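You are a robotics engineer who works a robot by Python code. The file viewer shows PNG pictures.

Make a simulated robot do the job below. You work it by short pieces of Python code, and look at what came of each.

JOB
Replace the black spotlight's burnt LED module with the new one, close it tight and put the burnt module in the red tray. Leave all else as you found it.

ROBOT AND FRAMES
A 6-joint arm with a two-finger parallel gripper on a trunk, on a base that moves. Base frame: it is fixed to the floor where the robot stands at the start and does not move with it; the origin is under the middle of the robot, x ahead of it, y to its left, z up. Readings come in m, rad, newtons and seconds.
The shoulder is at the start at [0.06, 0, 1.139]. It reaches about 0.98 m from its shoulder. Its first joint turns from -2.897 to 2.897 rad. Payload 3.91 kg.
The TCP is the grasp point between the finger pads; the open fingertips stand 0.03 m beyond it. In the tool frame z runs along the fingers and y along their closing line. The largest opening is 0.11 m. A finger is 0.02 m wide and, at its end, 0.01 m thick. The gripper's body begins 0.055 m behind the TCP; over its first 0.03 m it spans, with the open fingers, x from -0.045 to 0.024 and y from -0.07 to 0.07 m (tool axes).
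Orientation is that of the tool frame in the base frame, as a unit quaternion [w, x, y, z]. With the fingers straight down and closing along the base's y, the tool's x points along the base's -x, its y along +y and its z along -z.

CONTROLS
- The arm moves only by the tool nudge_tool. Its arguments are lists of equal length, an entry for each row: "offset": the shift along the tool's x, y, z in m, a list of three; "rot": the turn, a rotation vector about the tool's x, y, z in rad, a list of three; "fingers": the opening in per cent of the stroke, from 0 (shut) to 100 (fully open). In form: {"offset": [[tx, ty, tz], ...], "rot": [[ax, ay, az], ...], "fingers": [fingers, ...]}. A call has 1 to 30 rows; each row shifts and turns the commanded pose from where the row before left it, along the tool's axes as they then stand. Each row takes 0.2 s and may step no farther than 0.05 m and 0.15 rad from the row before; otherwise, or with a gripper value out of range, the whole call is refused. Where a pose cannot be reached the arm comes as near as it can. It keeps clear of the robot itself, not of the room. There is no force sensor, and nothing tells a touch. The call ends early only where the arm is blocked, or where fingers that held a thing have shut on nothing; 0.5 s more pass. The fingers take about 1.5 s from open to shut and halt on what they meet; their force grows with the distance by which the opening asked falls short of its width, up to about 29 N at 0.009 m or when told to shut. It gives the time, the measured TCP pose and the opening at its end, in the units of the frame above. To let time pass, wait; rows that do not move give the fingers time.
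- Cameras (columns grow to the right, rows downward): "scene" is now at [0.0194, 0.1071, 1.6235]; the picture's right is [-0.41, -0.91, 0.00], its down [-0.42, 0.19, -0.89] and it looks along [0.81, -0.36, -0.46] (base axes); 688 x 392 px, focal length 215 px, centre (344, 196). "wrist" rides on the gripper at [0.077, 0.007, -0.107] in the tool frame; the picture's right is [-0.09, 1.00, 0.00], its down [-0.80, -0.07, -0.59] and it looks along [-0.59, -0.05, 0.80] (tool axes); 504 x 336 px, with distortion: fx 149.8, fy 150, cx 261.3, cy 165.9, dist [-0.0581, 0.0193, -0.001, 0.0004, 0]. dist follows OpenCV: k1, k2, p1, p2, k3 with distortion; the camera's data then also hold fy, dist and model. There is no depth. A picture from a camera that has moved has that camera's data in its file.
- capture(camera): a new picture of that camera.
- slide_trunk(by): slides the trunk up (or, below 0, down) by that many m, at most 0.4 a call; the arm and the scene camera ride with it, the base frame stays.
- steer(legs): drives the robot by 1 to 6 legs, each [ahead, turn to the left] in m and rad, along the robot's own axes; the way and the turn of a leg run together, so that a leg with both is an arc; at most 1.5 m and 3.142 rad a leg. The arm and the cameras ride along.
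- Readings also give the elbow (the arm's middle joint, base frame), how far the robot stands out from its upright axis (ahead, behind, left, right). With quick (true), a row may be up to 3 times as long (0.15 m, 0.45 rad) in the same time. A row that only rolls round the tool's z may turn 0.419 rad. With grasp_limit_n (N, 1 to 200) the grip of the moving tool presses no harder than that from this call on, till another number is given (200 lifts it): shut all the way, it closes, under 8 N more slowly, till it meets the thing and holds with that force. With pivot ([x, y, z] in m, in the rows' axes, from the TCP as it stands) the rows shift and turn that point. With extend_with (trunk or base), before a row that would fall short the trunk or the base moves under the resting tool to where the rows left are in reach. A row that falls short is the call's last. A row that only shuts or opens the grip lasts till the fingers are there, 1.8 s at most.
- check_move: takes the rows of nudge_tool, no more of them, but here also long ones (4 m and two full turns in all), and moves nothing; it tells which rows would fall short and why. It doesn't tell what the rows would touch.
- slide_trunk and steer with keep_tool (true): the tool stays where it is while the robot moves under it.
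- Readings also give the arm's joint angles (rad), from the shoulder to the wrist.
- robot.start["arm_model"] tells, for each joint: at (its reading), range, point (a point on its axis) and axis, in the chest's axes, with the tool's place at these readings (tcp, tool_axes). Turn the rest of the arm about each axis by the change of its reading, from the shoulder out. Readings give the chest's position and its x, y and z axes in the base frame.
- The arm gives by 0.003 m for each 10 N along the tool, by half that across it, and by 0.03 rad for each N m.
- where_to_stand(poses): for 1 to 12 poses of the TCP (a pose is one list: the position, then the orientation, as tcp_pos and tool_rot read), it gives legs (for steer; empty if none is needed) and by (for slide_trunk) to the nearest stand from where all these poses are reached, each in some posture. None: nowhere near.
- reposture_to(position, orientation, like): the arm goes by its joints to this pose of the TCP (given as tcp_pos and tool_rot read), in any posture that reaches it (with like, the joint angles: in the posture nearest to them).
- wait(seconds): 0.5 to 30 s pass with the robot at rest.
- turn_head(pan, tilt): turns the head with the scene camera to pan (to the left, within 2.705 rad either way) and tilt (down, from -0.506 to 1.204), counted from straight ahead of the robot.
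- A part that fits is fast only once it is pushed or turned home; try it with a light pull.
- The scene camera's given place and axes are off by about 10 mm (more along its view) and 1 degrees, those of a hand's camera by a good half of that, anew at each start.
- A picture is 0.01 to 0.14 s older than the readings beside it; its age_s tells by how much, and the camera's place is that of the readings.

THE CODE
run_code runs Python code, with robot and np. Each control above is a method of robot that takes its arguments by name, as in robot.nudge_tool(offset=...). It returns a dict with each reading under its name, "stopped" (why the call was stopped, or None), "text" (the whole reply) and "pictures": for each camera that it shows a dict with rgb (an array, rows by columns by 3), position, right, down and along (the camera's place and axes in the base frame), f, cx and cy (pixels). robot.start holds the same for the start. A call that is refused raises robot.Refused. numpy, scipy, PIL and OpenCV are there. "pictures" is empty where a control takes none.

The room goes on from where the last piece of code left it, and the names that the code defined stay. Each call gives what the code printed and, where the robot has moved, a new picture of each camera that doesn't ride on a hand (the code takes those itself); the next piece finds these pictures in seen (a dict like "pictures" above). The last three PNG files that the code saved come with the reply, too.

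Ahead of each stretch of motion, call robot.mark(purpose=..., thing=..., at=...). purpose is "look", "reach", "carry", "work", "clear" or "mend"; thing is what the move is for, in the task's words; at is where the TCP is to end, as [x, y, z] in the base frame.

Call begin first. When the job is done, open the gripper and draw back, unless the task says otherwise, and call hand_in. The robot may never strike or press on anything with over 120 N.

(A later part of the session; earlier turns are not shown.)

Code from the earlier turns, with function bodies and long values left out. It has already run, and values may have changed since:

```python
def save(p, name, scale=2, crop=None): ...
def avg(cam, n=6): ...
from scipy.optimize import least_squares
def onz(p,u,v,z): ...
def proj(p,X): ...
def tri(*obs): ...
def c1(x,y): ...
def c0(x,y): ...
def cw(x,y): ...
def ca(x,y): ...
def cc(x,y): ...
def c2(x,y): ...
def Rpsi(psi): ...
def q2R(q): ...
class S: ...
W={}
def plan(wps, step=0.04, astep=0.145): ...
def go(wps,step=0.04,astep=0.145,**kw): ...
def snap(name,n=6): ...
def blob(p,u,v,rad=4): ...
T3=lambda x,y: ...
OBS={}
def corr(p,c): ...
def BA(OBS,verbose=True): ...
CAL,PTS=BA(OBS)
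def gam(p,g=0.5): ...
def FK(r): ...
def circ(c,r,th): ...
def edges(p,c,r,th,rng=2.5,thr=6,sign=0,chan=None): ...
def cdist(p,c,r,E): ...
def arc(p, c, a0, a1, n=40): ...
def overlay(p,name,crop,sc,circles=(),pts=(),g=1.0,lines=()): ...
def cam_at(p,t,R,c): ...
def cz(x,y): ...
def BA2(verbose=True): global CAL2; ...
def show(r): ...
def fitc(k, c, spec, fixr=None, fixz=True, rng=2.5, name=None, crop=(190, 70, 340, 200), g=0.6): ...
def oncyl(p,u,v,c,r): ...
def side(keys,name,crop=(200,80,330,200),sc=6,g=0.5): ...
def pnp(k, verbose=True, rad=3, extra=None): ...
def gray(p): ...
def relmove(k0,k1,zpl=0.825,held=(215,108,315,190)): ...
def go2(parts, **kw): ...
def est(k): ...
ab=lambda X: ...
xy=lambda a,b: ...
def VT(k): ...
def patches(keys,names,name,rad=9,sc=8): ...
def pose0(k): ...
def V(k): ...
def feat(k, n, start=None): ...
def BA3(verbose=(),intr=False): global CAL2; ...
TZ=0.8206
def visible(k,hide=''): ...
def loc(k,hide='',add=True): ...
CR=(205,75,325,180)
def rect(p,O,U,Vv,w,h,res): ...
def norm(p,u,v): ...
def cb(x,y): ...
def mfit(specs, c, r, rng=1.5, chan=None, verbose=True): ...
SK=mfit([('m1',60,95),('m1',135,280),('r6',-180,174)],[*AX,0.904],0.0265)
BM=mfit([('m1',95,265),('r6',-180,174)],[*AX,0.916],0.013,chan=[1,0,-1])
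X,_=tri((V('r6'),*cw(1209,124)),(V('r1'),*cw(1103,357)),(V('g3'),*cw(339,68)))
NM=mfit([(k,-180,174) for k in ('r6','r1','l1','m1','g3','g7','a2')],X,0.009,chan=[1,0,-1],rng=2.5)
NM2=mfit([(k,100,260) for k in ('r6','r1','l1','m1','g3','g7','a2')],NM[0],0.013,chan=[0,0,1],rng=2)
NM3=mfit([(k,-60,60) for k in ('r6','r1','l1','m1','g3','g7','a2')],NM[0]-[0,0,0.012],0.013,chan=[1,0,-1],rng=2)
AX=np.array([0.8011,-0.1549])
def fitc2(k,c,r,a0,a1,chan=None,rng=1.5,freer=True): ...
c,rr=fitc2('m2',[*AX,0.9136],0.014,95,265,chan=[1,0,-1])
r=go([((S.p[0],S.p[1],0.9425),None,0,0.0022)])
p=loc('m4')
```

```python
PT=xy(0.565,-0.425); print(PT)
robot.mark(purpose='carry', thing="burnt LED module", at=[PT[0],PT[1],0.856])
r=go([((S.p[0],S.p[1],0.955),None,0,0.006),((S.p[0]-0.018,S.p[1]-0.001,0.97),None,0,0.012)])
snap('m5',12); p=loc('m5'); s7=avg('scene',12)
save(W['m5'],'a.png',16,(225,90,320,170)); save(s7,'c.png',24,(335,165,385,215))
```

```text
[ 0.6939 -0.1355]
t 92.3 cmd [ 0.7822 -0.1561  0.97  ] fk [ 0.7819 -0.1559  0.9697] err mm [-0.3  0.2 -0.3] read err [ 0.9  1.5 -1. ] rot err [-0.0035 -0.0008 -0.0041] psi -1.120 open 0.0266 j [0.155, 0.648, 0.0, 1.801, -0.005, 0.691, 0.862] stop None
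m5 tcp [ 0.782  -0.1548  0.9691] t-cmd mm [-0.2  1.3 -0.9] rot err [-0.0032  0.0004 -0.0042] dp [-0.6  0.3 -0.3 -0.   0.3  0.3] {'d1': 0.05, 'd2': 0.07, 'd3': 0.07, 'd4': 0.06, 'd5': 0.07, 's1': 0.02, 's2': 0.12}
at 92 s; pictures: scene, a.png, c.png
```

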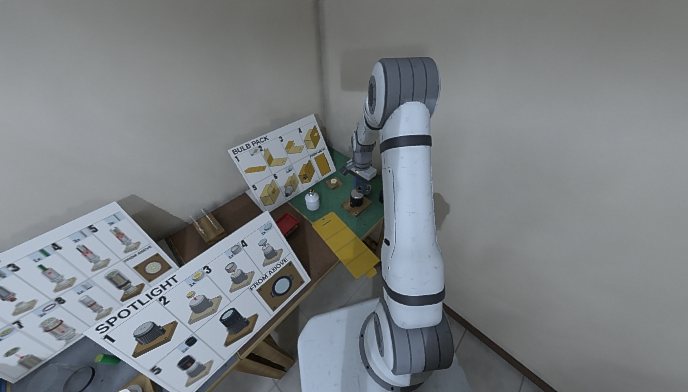

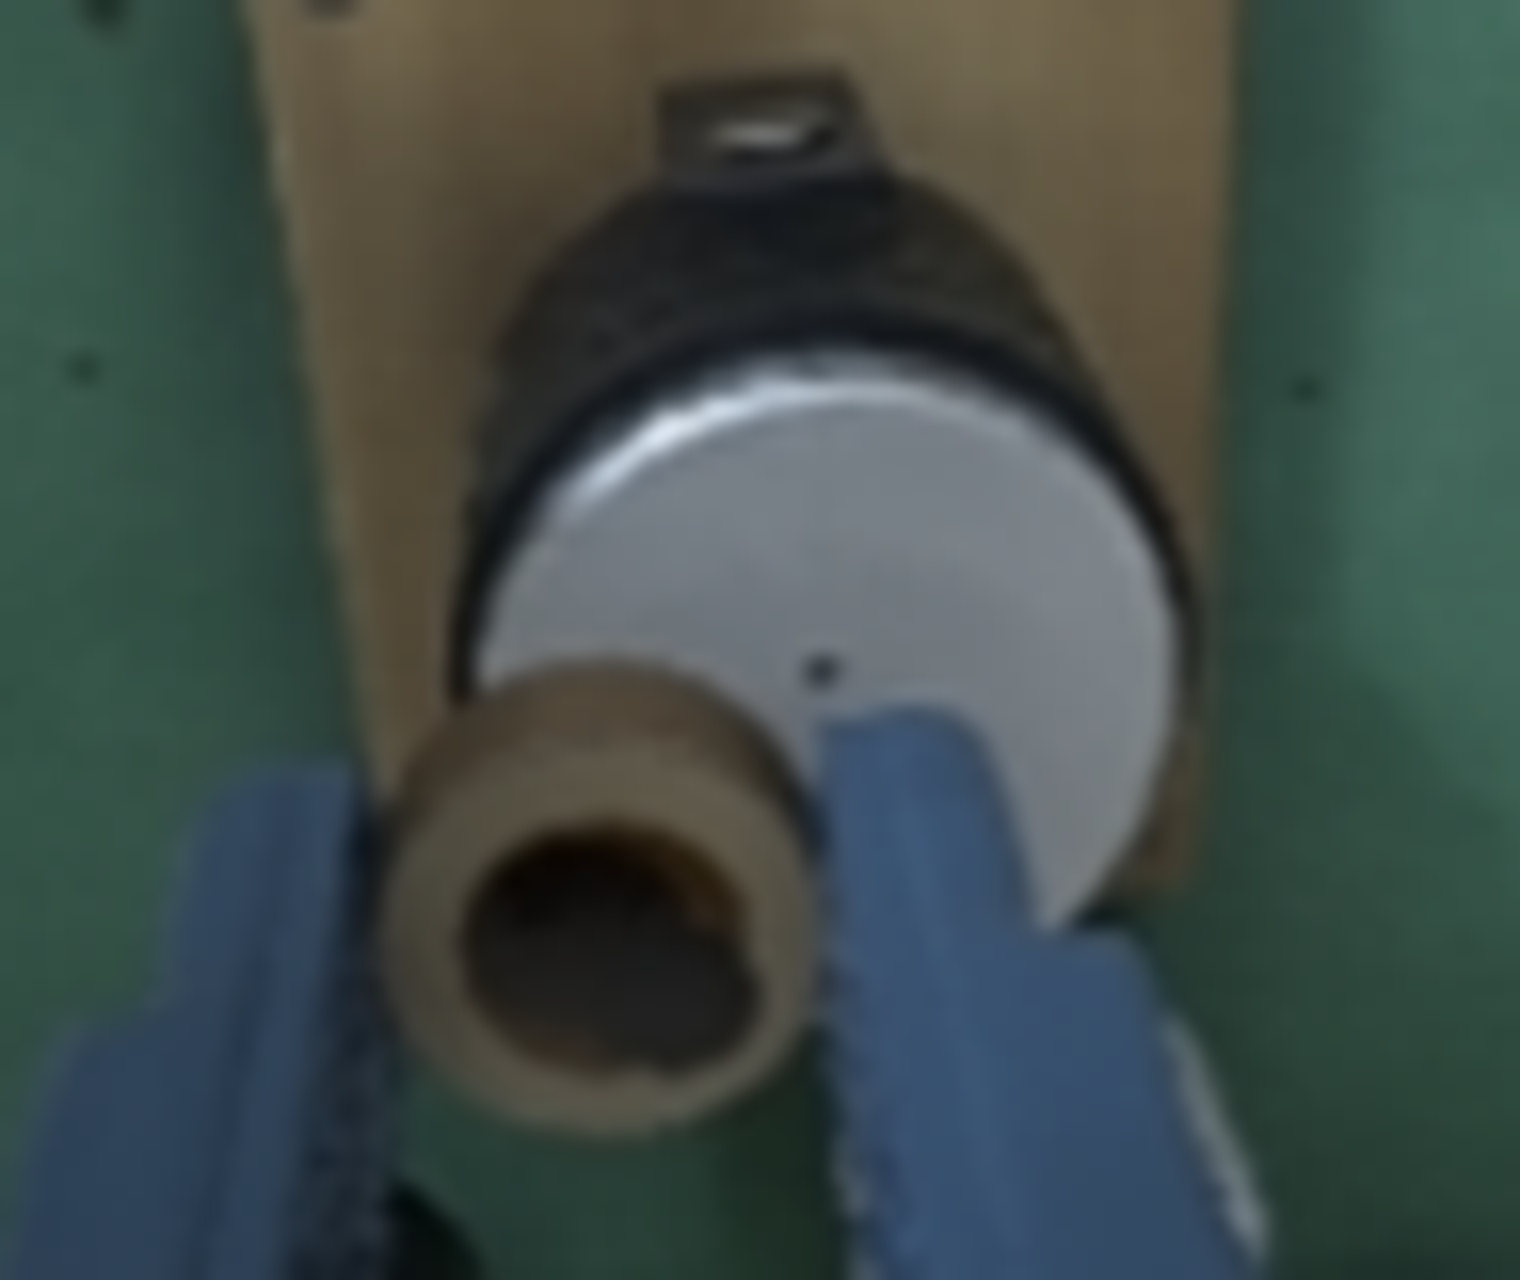

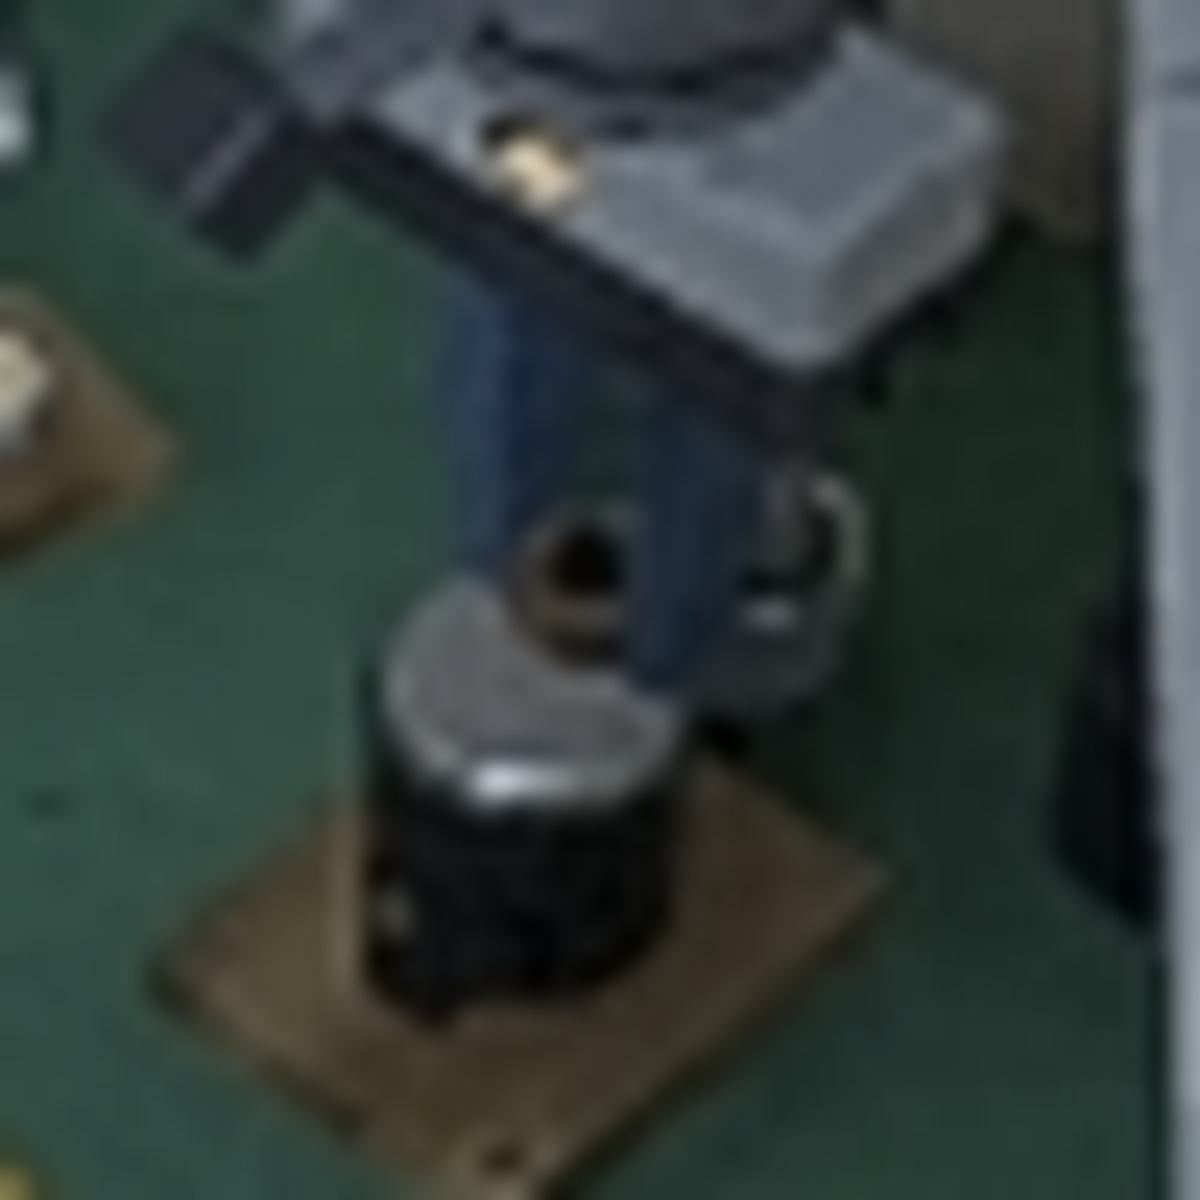

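```python
PT=xy(0.768,-0.585); print(PT)
robot.mark(purpose='carry', thing="burnt LED module, set aside on the mat until the spotlight is closed", at=[PT[0],PT[1],0.856])
q=xy(0.672,-0.522)
r=go([((q[0],q[1],0.965),None,0,0.02)])
snap('m6',12); p=loc('m6')
q=xy(0.755,-0.577)
r=go([((q[0],q[1],0.945),None,0,0.03),((PT[0],PT[1],0.915),None,0,0.025),((PT[0],PT[1],0.868),None,0,0.016),((PT[0],PT[1],0.8555),None,0,0.004)])
snap('m7'); p=loc('m7'); print(r['chest position'],r['chest axes'][2])
save(W['m6'],'a.png',16,(195,50,290,135)); save(W['m7'],'b.png',3)
```

```text
[ 0.9464 -0.1908]
t 93.4 cmd [ 0.8325 -0.1761  0.965 ] fk [ 0.8314 -0.175   0.9648] err mm [-1.1  1.1 -0.2] read err [-0.1  1.5 -1.2] rot err [-0.0028  0.0033 -0.0044] psi -1.120 open 0.0266 j [0.164, 0.756, 0.0, 1.599, -0.005, 0.789, 0.853] stop None
m6 tcp [ 0.832  -0.1737  0.9644] t-cmd mm [-0.5  2.4 -0.6] rot err [-0.0027  0.0029 -0.0038] dp [-0.1  0.6  0.1  0.1  0.   0.5] {'d1': 0.05, 'd2': 0.08, 'd4': 0.06, 'd5': 0.02, 's1': 0.22, 's2': 0.34, 's3': 0.36}
t 96.1 cmd [ 0.9464 -0.1908  0.8555] fk [ 0.9469 -0.1923  0.8575] err mm [ 0.5 -1.5  2. ] read err [ 0.7 -0.4  4.3] rot err [-0.004   0.0009 -0.004 ] psi -1.120 open 0.0266 j [0.143, 1.194, 0.0, 1.011, -0.005, 0.937, 0.873] stop None
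m7 tcp [ 0.9471 -0.1907  0.858 ] t-cmd mm [0.7 0.1 2.5] rot err [-0.0031  0.0004 -0.0034] dp [-0.3  1.  -0.2  0.  -0.  -0.1] {'s3': 0.08}
[0.2038, -0.0074, 1.1388] [-0.0003, 0.0001, 1.0]
at 96 s; pictures: scene, a.png, b.png
```

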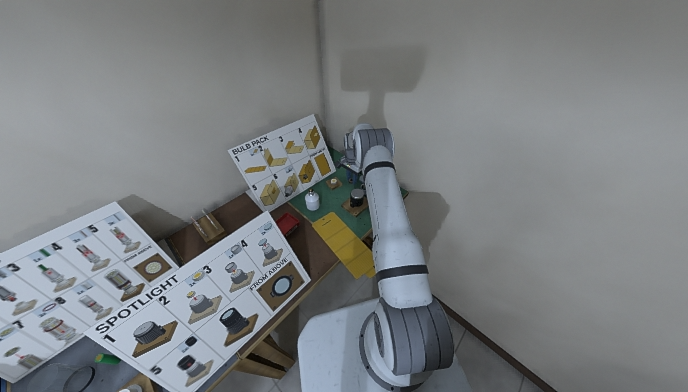

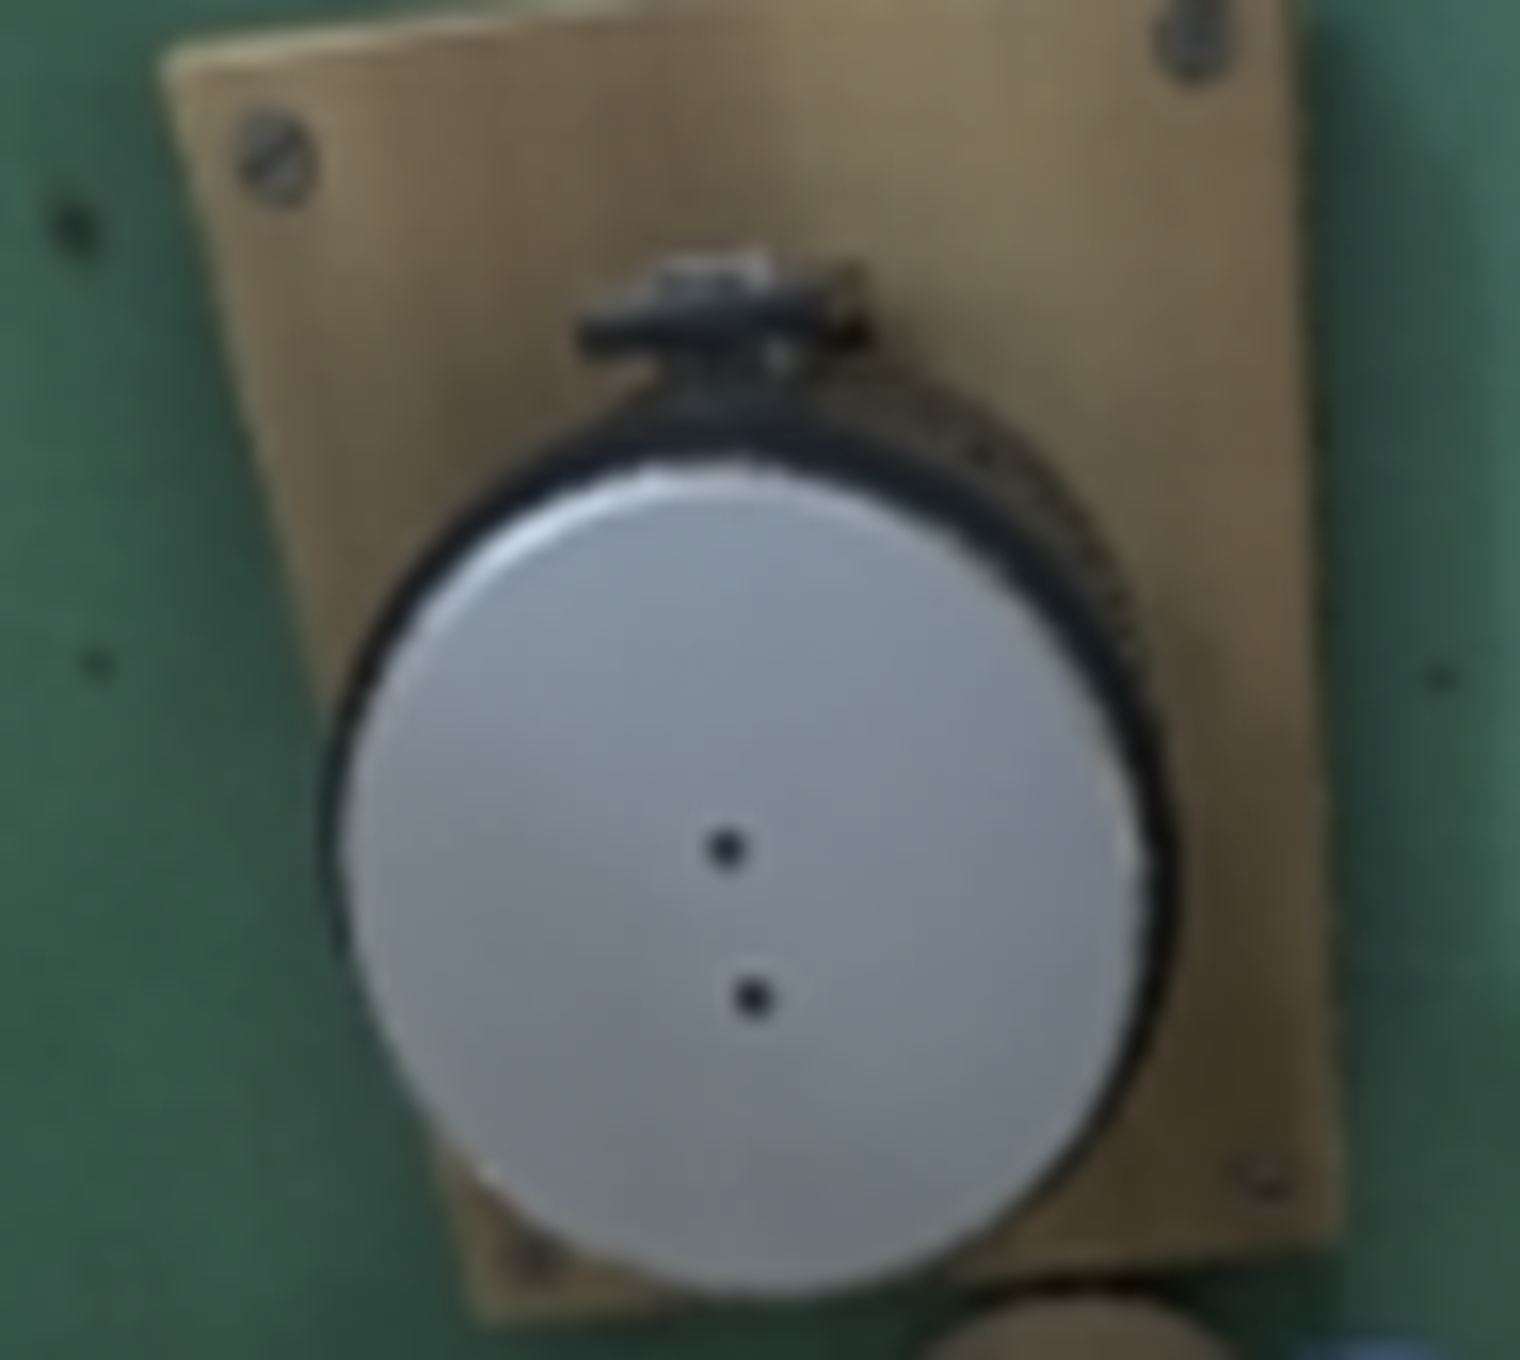

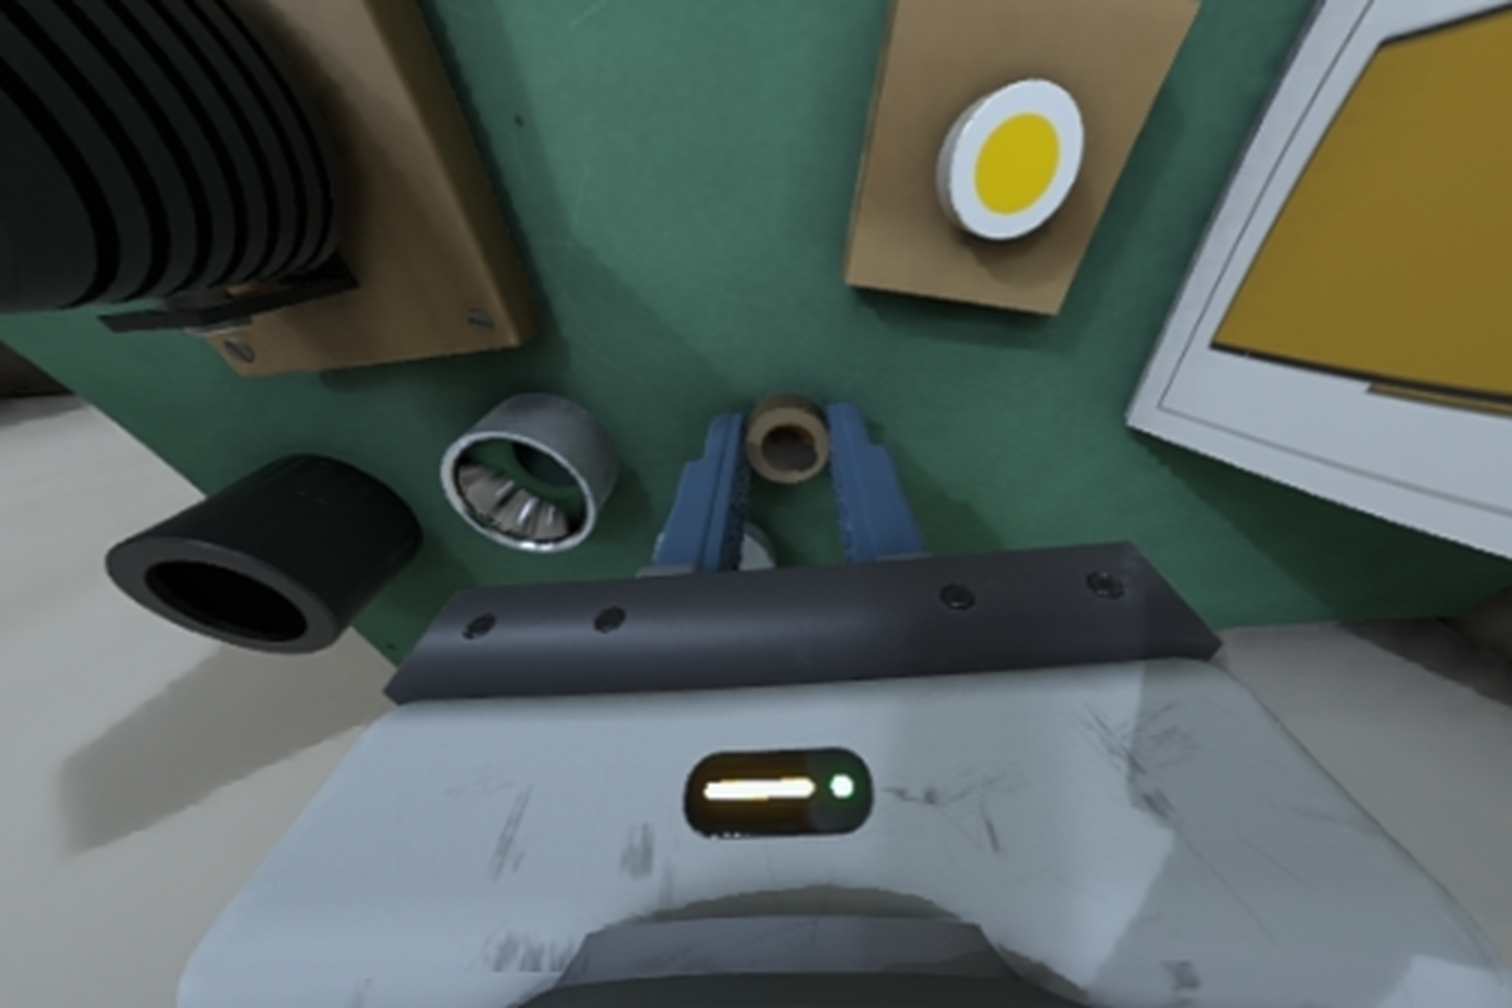

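```python
r=go([((PT[0],PT[1],0.854),None,0)])
snap('m8'); p=loc('m8'); print(r['chest position'],r['chest axes'][2]); relmove('m7','m8',zpl=0.835,held=(235,125,295,190))
h1=blob(W['m6'],195+725/16-.5,50+848/16-.5,3); h2=blob(W['m6'],195+752/16-.5,50+997/16-.5,3); h1b=blob(W['m5'],225+820/16-.5,90+670/16-.5,2)
print(tri((V('m6'),*h1),(V('m5'),*h1b)))
H1,H2=onz(V('m6'),*h1,0.9037),onz(V('m6'),*h2,0.9037); print(H1,H2,(H1+H2)/2,np.linalg.norm(H1-H2),np.arctan2(*(H1-H2)[1::-1])-np.pi/2)
P=[onz(V('m7'),*cw(*q),0.8356) for q in [(849,284),(1057,314),(1199,5),(897,5)]]; print(P)
print([np.arctan2(*(P[i]-P[j])[1::-1]) for i,j in [(1,0),(2,1),(3,0)]])
fitc2('m7',NM2[0],0.014,100,260,chan=[0,0,1],rng=3); fitc2('m7',NM2[0]+[0,0,.0005],0.0087,-180,175,chan=[0,0,1],rng=3)
```

```text
t 96.4 cmd [ 0.9464 -0.1908  0.854 ] fk [ 0.9477 -0.1921  0.8585] err mm [ 1.3 -1.3  4.5] read err [ 0.7 -0.4  5.8] rot err [-0.0034 -0.0032 -0.0051] psi -1.120 open 0.0266 j [0.143, 1.192, 0.0, 1.012, -0.003, 0.934, 0.873] stop None
m8 tcp [ 0.9473 -0.1904  0.8583] t-cmd mm [0.9 0.4 4.3] rot err [-0.0025 -0.0022 -0.0037] dp [-0.4  1.2 -0.2  0.  -0.  -0.1] {'s3': 0.09}
[0.2038, -0.0073, 1.1387] [-0.0002, 0.0002, 1.0]
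moved mm [-0.08  0.03 -0.08] rot [-0.0006 -0.0013 -0.0004] n 59 med res px 0.06
(array([ 0.7987, -0.1507,  0.9032]), [array([-0.,  0.]), array([ 0., -0.])])
[ 0.7987 -0.1505  0.9037] [ 0.803  -0.1594  0.9037] [ 0.8009 -0.155   0.9037] 0.009831856440633871 0.45717101176078323
[array([ 0.9453, -0.1394,  0.8356]), array([ 1.0022, -0.1259,  0.8356]), array([ 0.9888, -0.0691,  0.8356]), array([ 0.9326, -0.089 ,  0.8356])]
[np.float64(0.232511500950828), np.float64(1.8034034006566737), np.float64(1.8173834128402238)]
fit [ 0.967  -0.104   0.8454] r 0.0138 in tool mm [69.56 55.5  12.29] rms 0.07 32
fit [ 0.9671 -0.104   0.8459] r 0.0087 in tool mm [69.53 55.53 11.79] rms 0.07 71
at 96 s; pictures: scene
```

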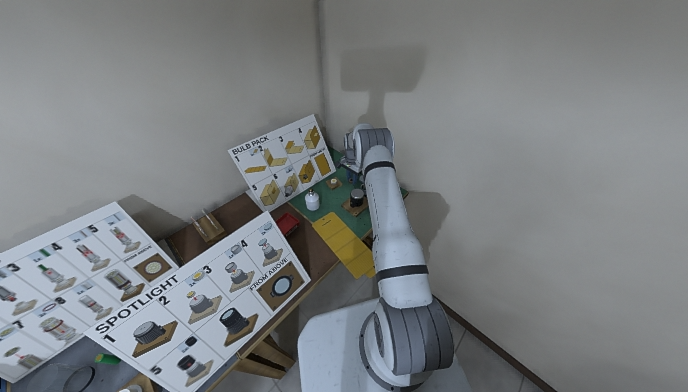

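```python
print('placard',ab(onz(V('m7'),*cw(1128,424),TZ)),ab(onz(V('m7'),*cw(1310,3),TZ)),'module',ab(NM2[0]))
robot.mark(purpose='clear', thing="burnt LED module", at=[PT[0],PT[1],0.895])
r=go([((PT[0],PT[1],0.857),None,0),(None,None,42),((PT[0],PT[1],0.895),None,42,0.013)])
robot.mark(purpose='reach', thing="new LED module", at=[0.967,-0.104,0.8673])
r=go([((0.9665,-0.1045,0.892),-1.337,38,0.025)])
snap('n1'); p=loc('n1')
fitc2('n1',NM2[0]+[0,0,.0005],0.0087,-180,175,chan=[0,0,1],rng=3); fitc2('n1',NM2[0],0.014,100,260,chan=[0,0,1],rng=3)
save(W['n1'],'a.png',3)
```

```text
placard [ 0.8909 -0.5968] [ 0.8923 -0.4952] module [ 0.8244 -0.5159]
t 98.2 cmd [ 0.9464 -0.1908  0.895 ] fk [ 0.9459 -0.1904  0.8958] err mm [-0.5  0.4  0.8] read err [-0.6  1.8 -0.1] rot err [ 0.0012  0.0044 -0.0049] psi -1.120 open 0.0466 j [0.143, 1.127, 0.0, 1.038, 0.0, 0.981, 0.871] stop None
t 99.5 cmd [ 0.9665 -0.1045  0.892 ] fk [ 0.9693 -0.1043  0.8935] err mm [2.8 0.2 1.5] read err [3.4 0.2 0.2] rot err [-0.0042  0.     -0.0022] psi -1.337 open 0.0415 j [0.016, 1.148, 0.0, 1.0, -0.005, 0.993, 1.215] stop None
n1 tcp [ 0.9681 -0.1036  0.8926] t-cmd mm [1.6 0.9 0.6] rot err [-0.0039  0.0014 -0.0009] dp [-1.3  0.6  0.   0.3  0.2  0.7] {'d1': 0.09, 'd2': 0.06, 'd4': 0.1, 's3': 0.43}
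fit [ 0.9671 -0.104   0.8459] r 0.0087 in tool mm [ 0.06 -0.93 46.7 ] rms 0.10 71
fit [ 0.9668 -0.1035  0.8454] r 0.0141 in tool mm [ 0.53 -1.1  47.2 ] rms 0.07 32
at 99 s; pictures: scene, a.png
```

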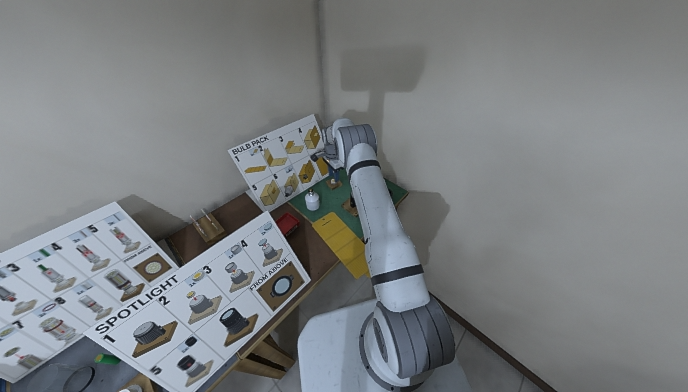

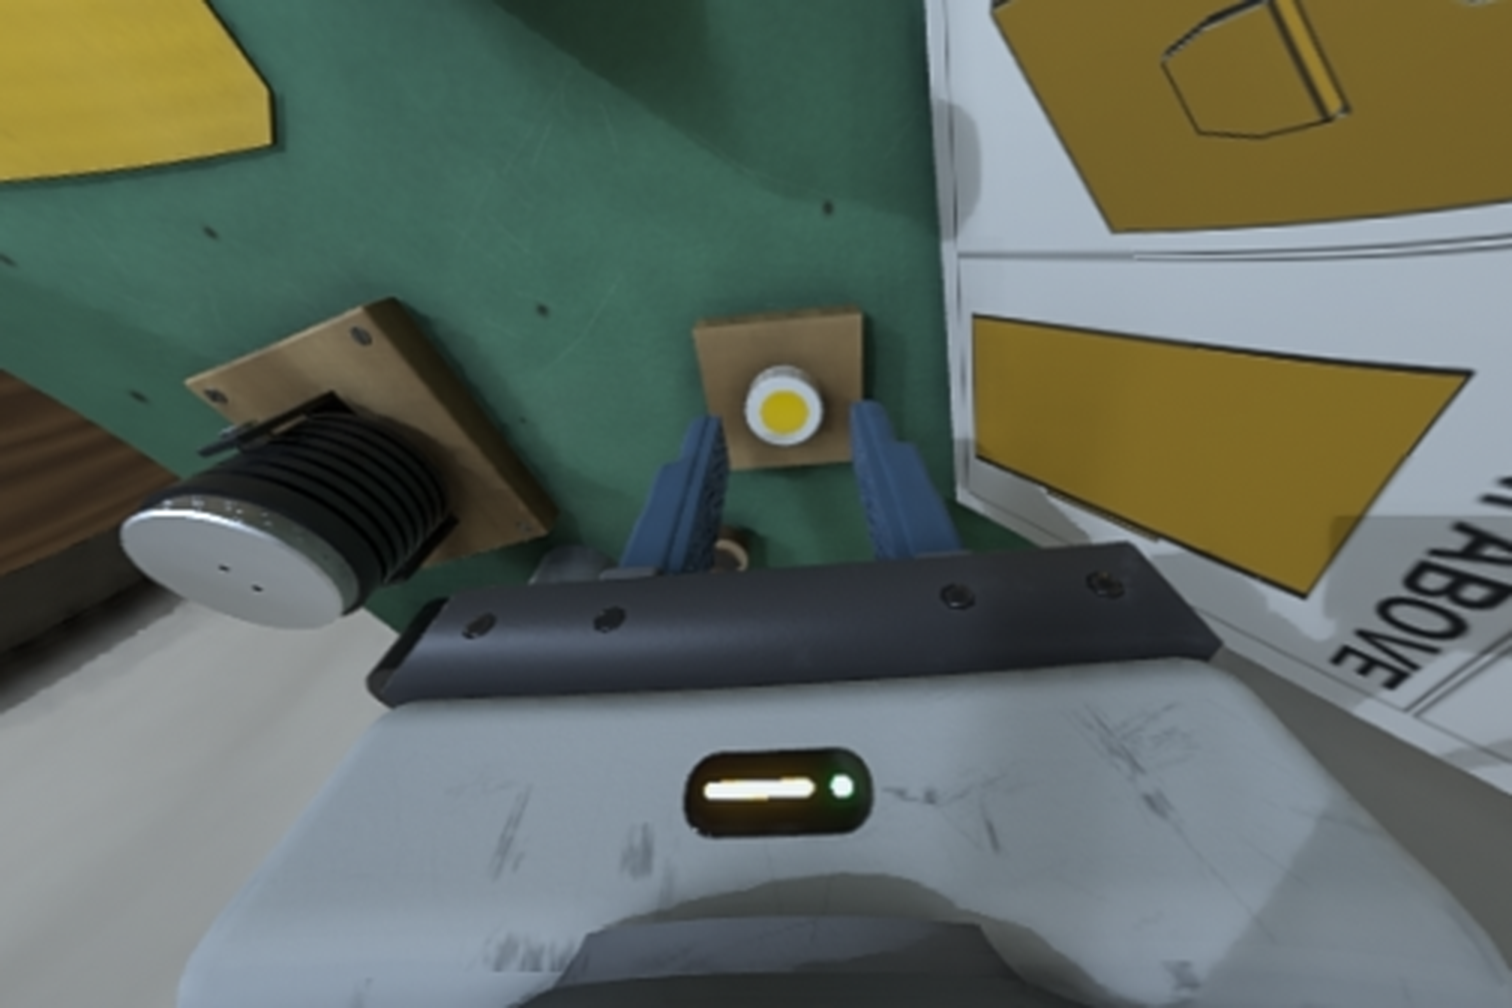

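```python
X,e=tri((V('n1'),*blob(W['n1'],*cw(828,207))),(V('r1'),*blob(W['r1'],*cw(1174,230),3)),(V('g3'),*blob(W['g3'],*cw(312,202)))); print(X,e)
PTS['d9']=np.r_[onz(V('n1'),*blob(W['n1'],*cw(828,207)),TZ)]; OBS['d9']={}
for k in ('n1','r1','g3','l1','m1'): OBS['d9'][k]=feat(k,'d9')
r=go([((0.9659,-0.1046,0.8670),None,36,0.009)])
snap('n2'); p=loc('n2')
YEL=lambda k,c: fitc2(k,c,0.0087,-180,175,chan=[0,0,1],rng=3)
YEL('n2',[0.967,-0.104,0.8459]); fitc2('n2',NM2[0],0.014,100,260,chan=[0,0,1],rng=2)
save(W['n2'],'a.png',14,(215,95,315,175))
```

```text
[ 0.9728 -0.0395  0.8208] [array([-0.2, -0.1]), array([-0. , -0.1]), array([-0.4, -0.4])]
t 100.5 cmd [ 0.9659 -0.1046  0.867 ] fk [ 0.9667 -0.1053  0.8687] err mm [ 0.8 -0.7  1.7] read err [ 1.2 -0.3  0.9] rot err [ 0.0001  0.0004 -0.0059] psi -1.337 open 0.0387 j [0.019, 1.182, 0.0, 1.002, 0.0, 0.958, 1.213] stop None
n2 tcp [ 0.9659 -0.1051  0.8684] t-cmd mm [ 0.  -0.5  1.4] rot err [ 0.0004  0.0001 -0.0054] dp [-1.1 -0.2  0.1  0.2 -0.   1.5] {'d1': 0.11, 'd2': 0.06, 'd4': 0.12, 's2': 0.71}
fit [ 0.967  -0.1041  0.8459] r 0.0087 in tool mm [ 0.67  1.22 22.53] rms 0.12 71
fit [ 0.9668 -0.104   0.8454] r 0.0138 in tool mm [ 0.85  1.09 22.99] rms 0.08 32
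at 100 s; pictures: scene, a.png
```

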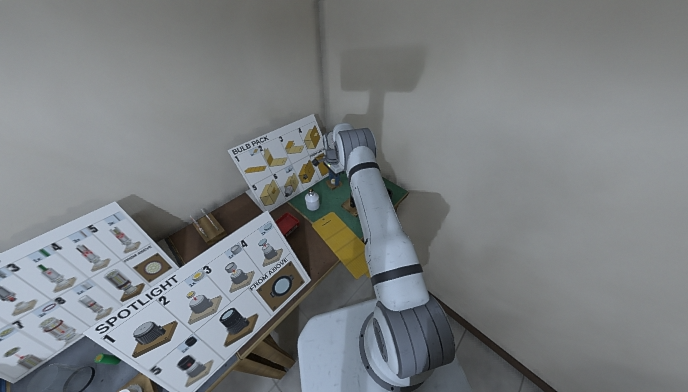

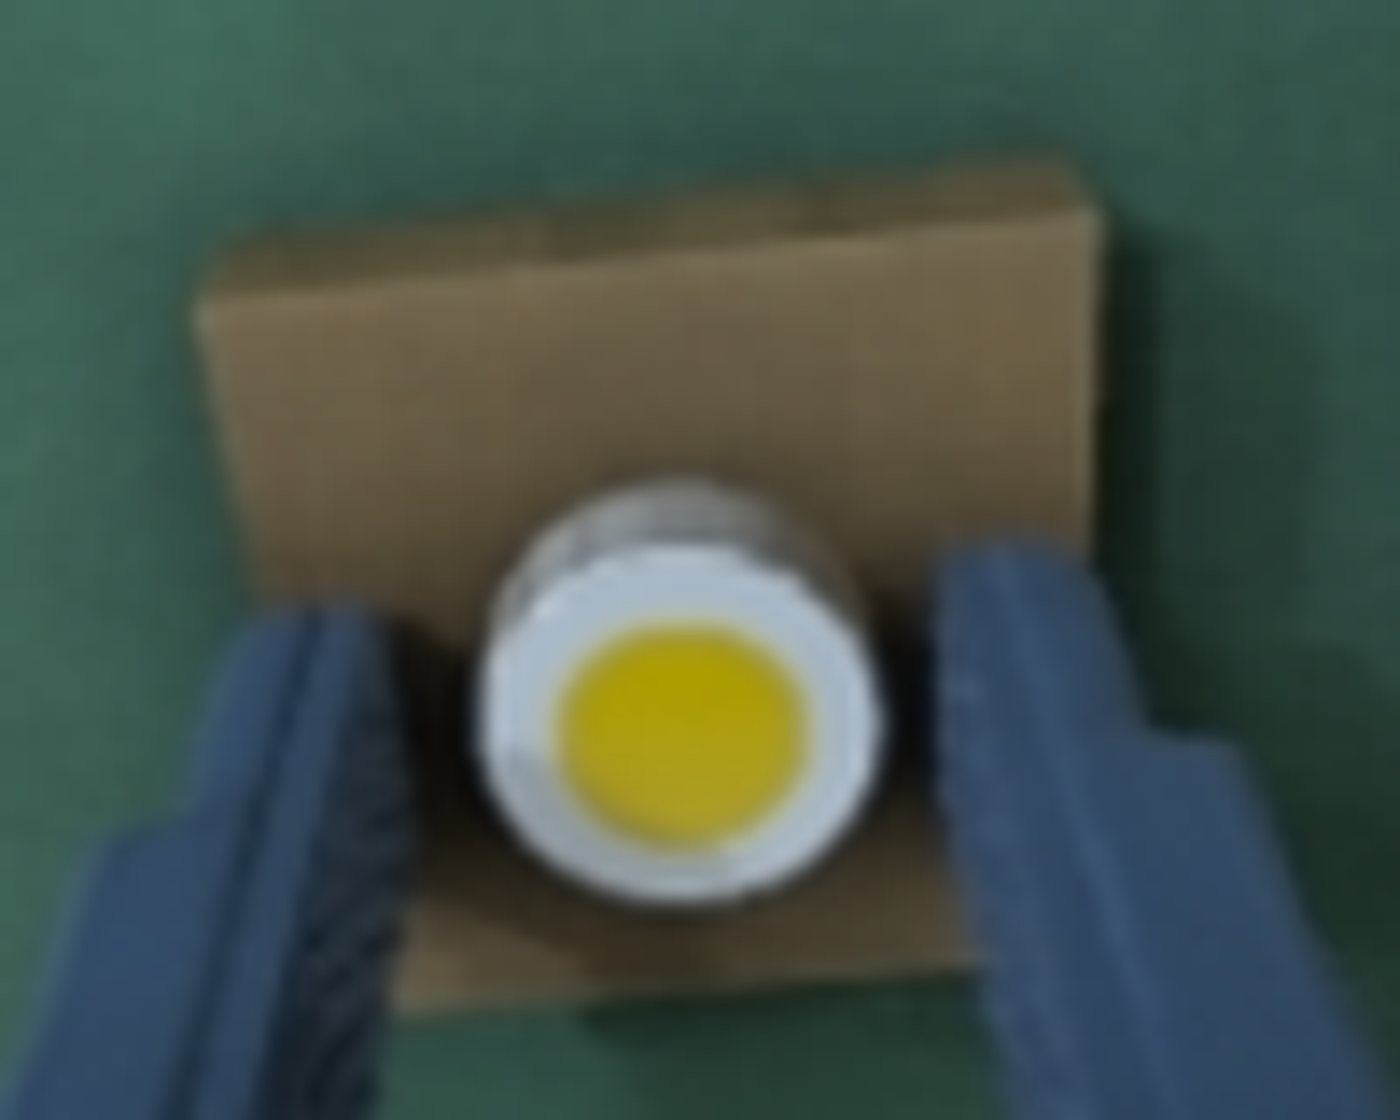

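```python
r=go([((0.9665,-0.1040,0.8665),None,36)])
snap('n3'); p=loc('n3')
c,_=YEL('n3',[0.967,-0.104,0.8459]); off=p['R'].T@(c-p['t'])
if abs(off[1]-0.00015)<0.0006:
    r=go([(None,None,0)],grasp_limit_n=200)
    snap('n4'); p=loc('n4'); YEL('n4',[0.967,-0.104,0.8459])
    side(['n3','n4'],'a.png',crop=(220,100,305,175),sc=10,g=0.8)
```

```text
t 101.0 cmd [ 0.9665 -0.104   0.8665] fk [ 0.9676 -0.1053  0.8678] err mm [ 1.1 -1.3  1.3] read err [ 0.2 -1.3  0.6] rot err [-0.0001 -0.0005 -0.0059] psi -1.337 open 0.0387 j [0.019, 1.185, 0.0, 0.998, 0.0, 0.958, 1.213] stop None
n3 tcp [ 0.9664 -0.1049  0.8675] t-cmd mm [-0.1 -0.9  1. ] rot err [ 0.0006  0.0001 -0.0052] dp [-1.1 -0.2  0.3  0.3 -0.   1.2] {'d1': 0.11, 'd2': 0.08, 'd4': 0.12, 's2': 0.75}
fit [ 0.967  -0.1041  0.8459] r 0.0087 in tool mm [ 0.69  0.85 21.55] rms 0.09 71
at 101 s; pictures: scene
```

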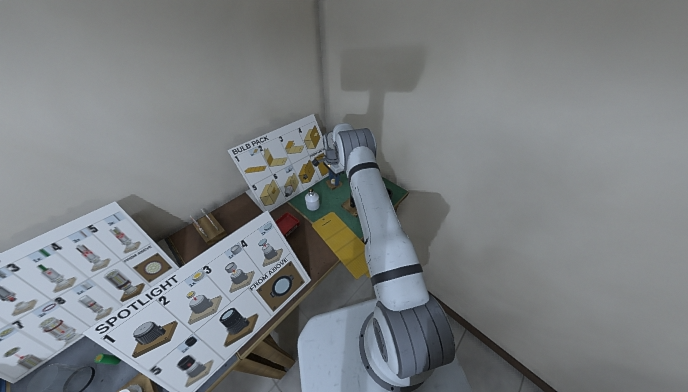

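```python
r=go([((0.9670,-0.1038,0.8665),None,36),(None,None,0)],grasp_limit_n=200)
snap('n4'); p=loc('n4'); YEL('n4',[0.967,-0.104,0.8459])
side(['n3','n4'],'a.png',crop=(220,100,305,175),sc=10,g=0.8)
```

```text
t 102.1 cmd [ 0.967  -0.1038  0.8665] fk [ 0.968  -0.1039  0.8674] err mm [ 1.  -0.1  0.9] read err [ 1.1 -1.2  0.9] rot err [ 0.      0.0005 -0.0059] psi -1.337 open 0.0265 j [0.017, 1.187, 0.0, 0.995, 0.0, 0.96, 1.215] stop None
n4 tcp [ 0.967 -0.104  0.867] t-cmd mm [-0.  -0.2  0.5] rot err [ 0.0007  0.0007 -0.0053] dp [-1.1  0.3  0.1  0.3 -0.1  1.5] {'d1': 0.12, 'd2': 0.09, 'd4': 0.14, 's2': 0.68}
fit [ 0.9672 -0.1042  0.8459] r 0.0087 in tool mm [-0.17  0.17 21.07] rms 0.08 71
at 102 s; pictures: scene, a.png
```

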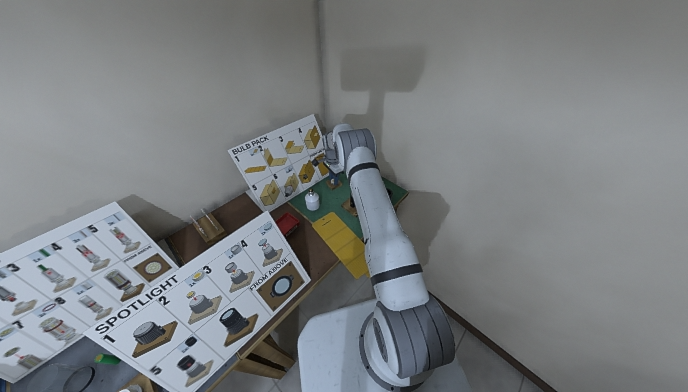

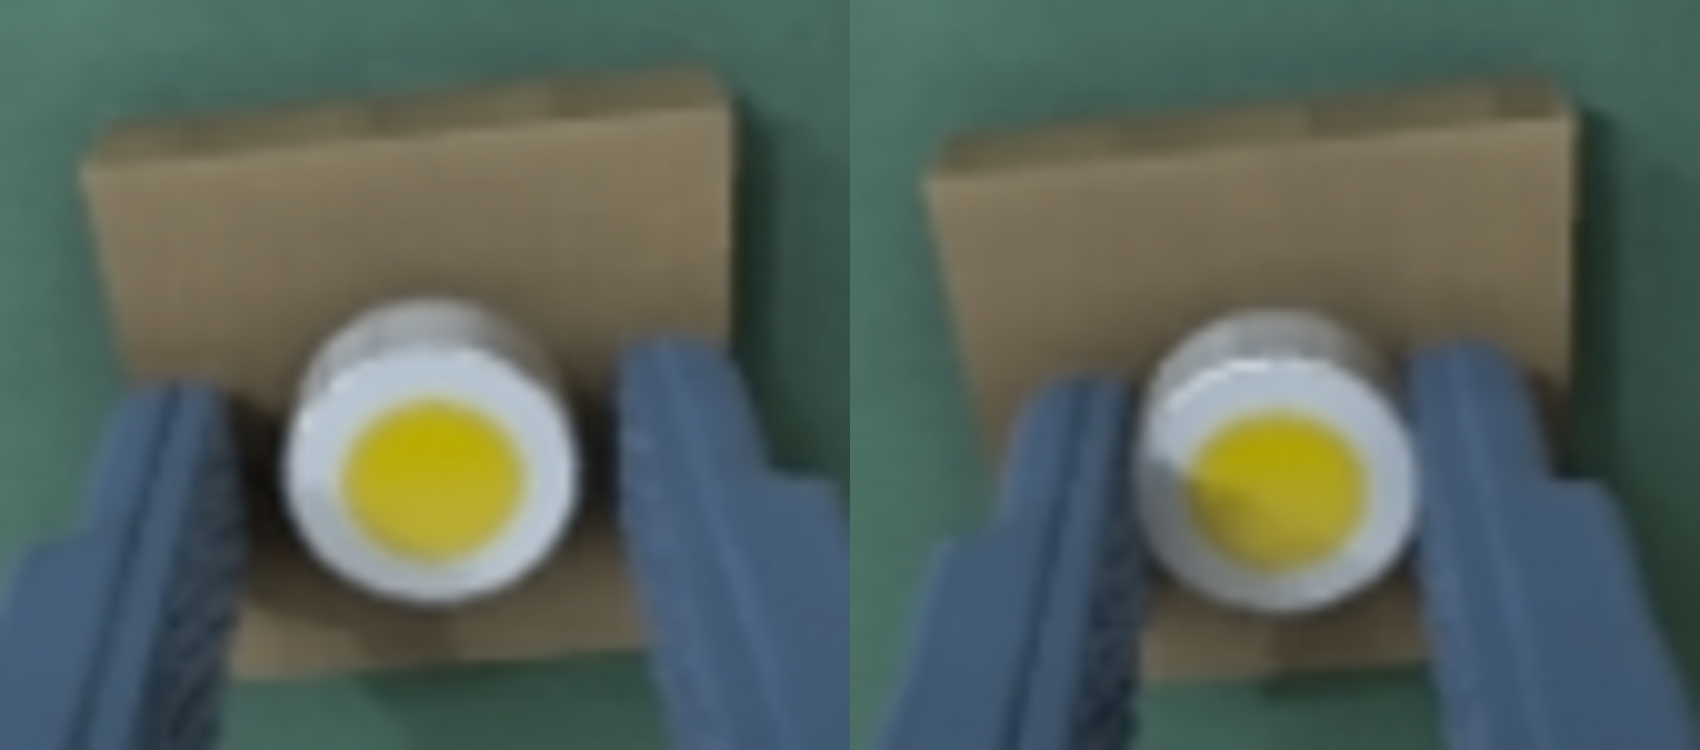

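```python
robot.mark(purpose='carry', thing="new LED module", at=[0.8009,-0.155,0.935])
r=go([((S.p[0],S.p[1],0.882),None,0,0.0035),((0.955,-0.113,0.897),-1.31,0,0.012),((0.938,-0.126,0.912),-1.28,0,0.015)])
snap('n5',12); p=loc('n5')
YEL(VT('n4'),[0,0,-0.0212]); YEL(VT('n5'),[0,0,-0.0212])
save(W['n5'],'a.png',14,(225,70,335,170))
```

```text
t 104.4 cmd [ 0.938 -0.126  0.912] fk [ 0.9381 -0.1265  0.9125] err mm [ 0.1 -0.5  0.5] read err [0.9 0.2 0.2] rot err [ 0.0012 -0.0016 -0.0071] psi -1.280 open 0.0265 j [0.056, 1.04, 0.0, 1.173, 0.002, 0.927, 1.119] stop None
n5 tcp [ 0.9377 -0.1258  0.9117] t-cmd mm [-0.3  0.2 -0.3] rot err [ 0.0011 -0.0018 -0.0058] dp [-1.1  0.4 -0.   0.2 -0.   0.1] {'d1': 0.13, 'd2': 0.06, 'd3': 0.05, 'd4': 0.08, 's3': 0.29}
fit [ 0.0003  0.0002 -0.0212] r 0.0087 in tool mm [-0.25  0.17 21.2 ] rms 0.08 71
fit [ 0.0002  0.0002 -0.0212] r 0.0087 in tool mm [-0.23  0.16 21.2 ] rms 0.08 71
at 104 s; pictures: scene, a.png
```

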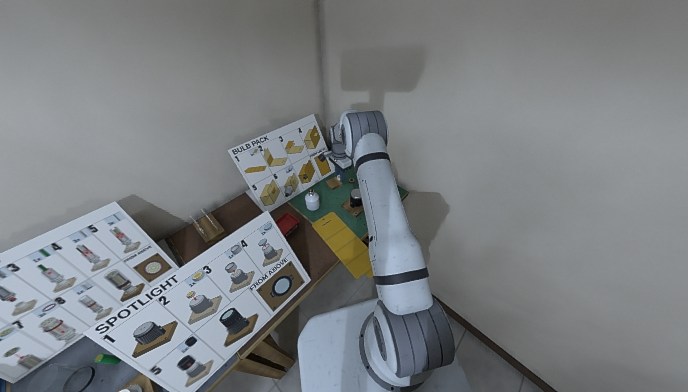

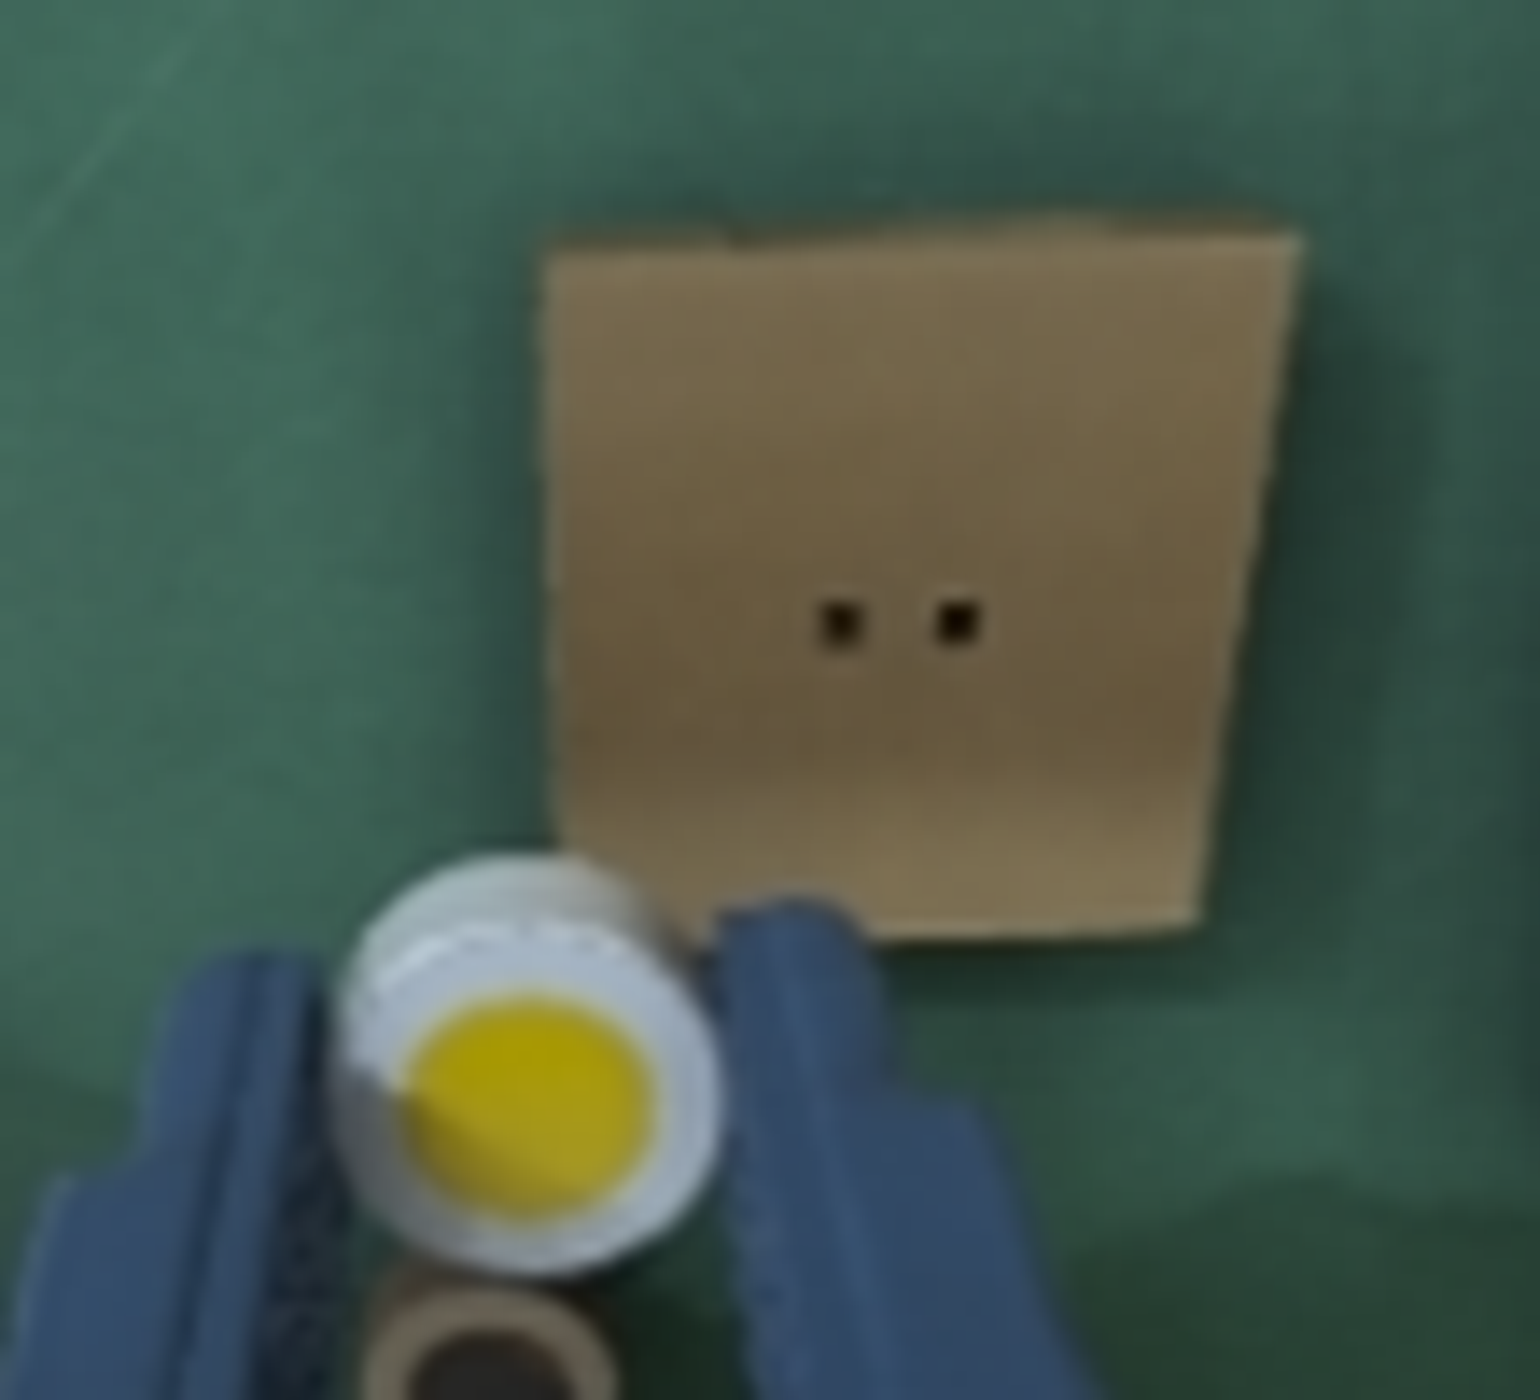

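```python
k1=onz(V('n5'),*blob(W['n5'],225+842/14-.5,70+625/14-.5,3),0.8356); k2=onz(V('n5'),*blob(W['n5'],225+958/14-.5,70+623/14-.5,3),0.8356)
print(k1,k2,(k1+k2)/2,np.linalg.norm(k2-k1),np.arctan2(*(k2-k1)[1::-1]))
P=[onz(V('n5'),225+x/14-.5,70+y/14-.5,0.8356) for x,y in [(542,258),(1307,236),(1201,930)]]; print(np.arctan2(*(P[1]-P[0])[1::-1]),np.arctan2(*(P[1]-P[2])[1::-1])-np.pi/2)
HC=np.array([0.8009,-0.1550,0.9035])
r=go([((0.885,-0.142,0.962),-1.85,0,0.025),((0.8003,-0.1552,0.962),-2.692,0,0.02),((0.8003,-0.1552,0.950),None,0,0.006)])
snap('i1',10); p=loc('i1')
PIN=np.array([-0.0002,0.00016,0.0372])
def pinerr(k):
    p=V(k); X=p['t']+p['R']@PIN; print('pin tips',X,'to holes mm',np.round((HC-X)*1000,2)); return HC-X
pinerr('i1'); YEL(VT('i1'),[0,0,-0.0212])
overlay(p,'a.png',(215,85,315,175),14,[(SK[0],SK[1])]); save(W['i1'],'b.png',3)
```

```text
[ 0.9618 -0.1045  0.8356] [ 0.9716 -0.1025  0.8356] [ 0.9667 -0.1035  0.8356] 0.0100303303695696 0.2026421724802035
0.22195409338112335 0.23287733899019725
t 107.3 cmd [ 0.8003 -0.1552  0.95  ] fk [ 0.7996 -0.1548  0.9503] err mm [-0.7  0.4  0.3] read err [-0.6  1.2  0.5] rot err [ 0.0001  0.0004 -0.0039] psi -2.692 open 0.0265 j [0.147, 0.712, 0.0, 1.742, 0.0, 0.688, 2.438] stop None
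i1 tcp [ 0.8007 -0.1545  0.9504] t-cmd mm [0.4 0.7 0.4] rot err [-0.0002  0.0004 -0.0023] dp [ 0.7 -0.1  0.3 -0.4 -0.3  0.3] {'d1': 0.14, 'd2': 0.07, 'd3': 0.15, 'd6': 0.09, 'd7': 0.05, 'hole': 0.06, 's3': 0.15, 's4': 0.23}
pin tips [ 0.8006 -0.1547  0.9132] to holes mm [ 0.29 -0.26 -9.7 ]
fit [ 0.0002  0.0002 -0.0212] r 0.0087 in tool mm [-0.2   0.17 21.2 ] rms 0.10 71
at 107 s; pictures: scene, a.png, b.png
```

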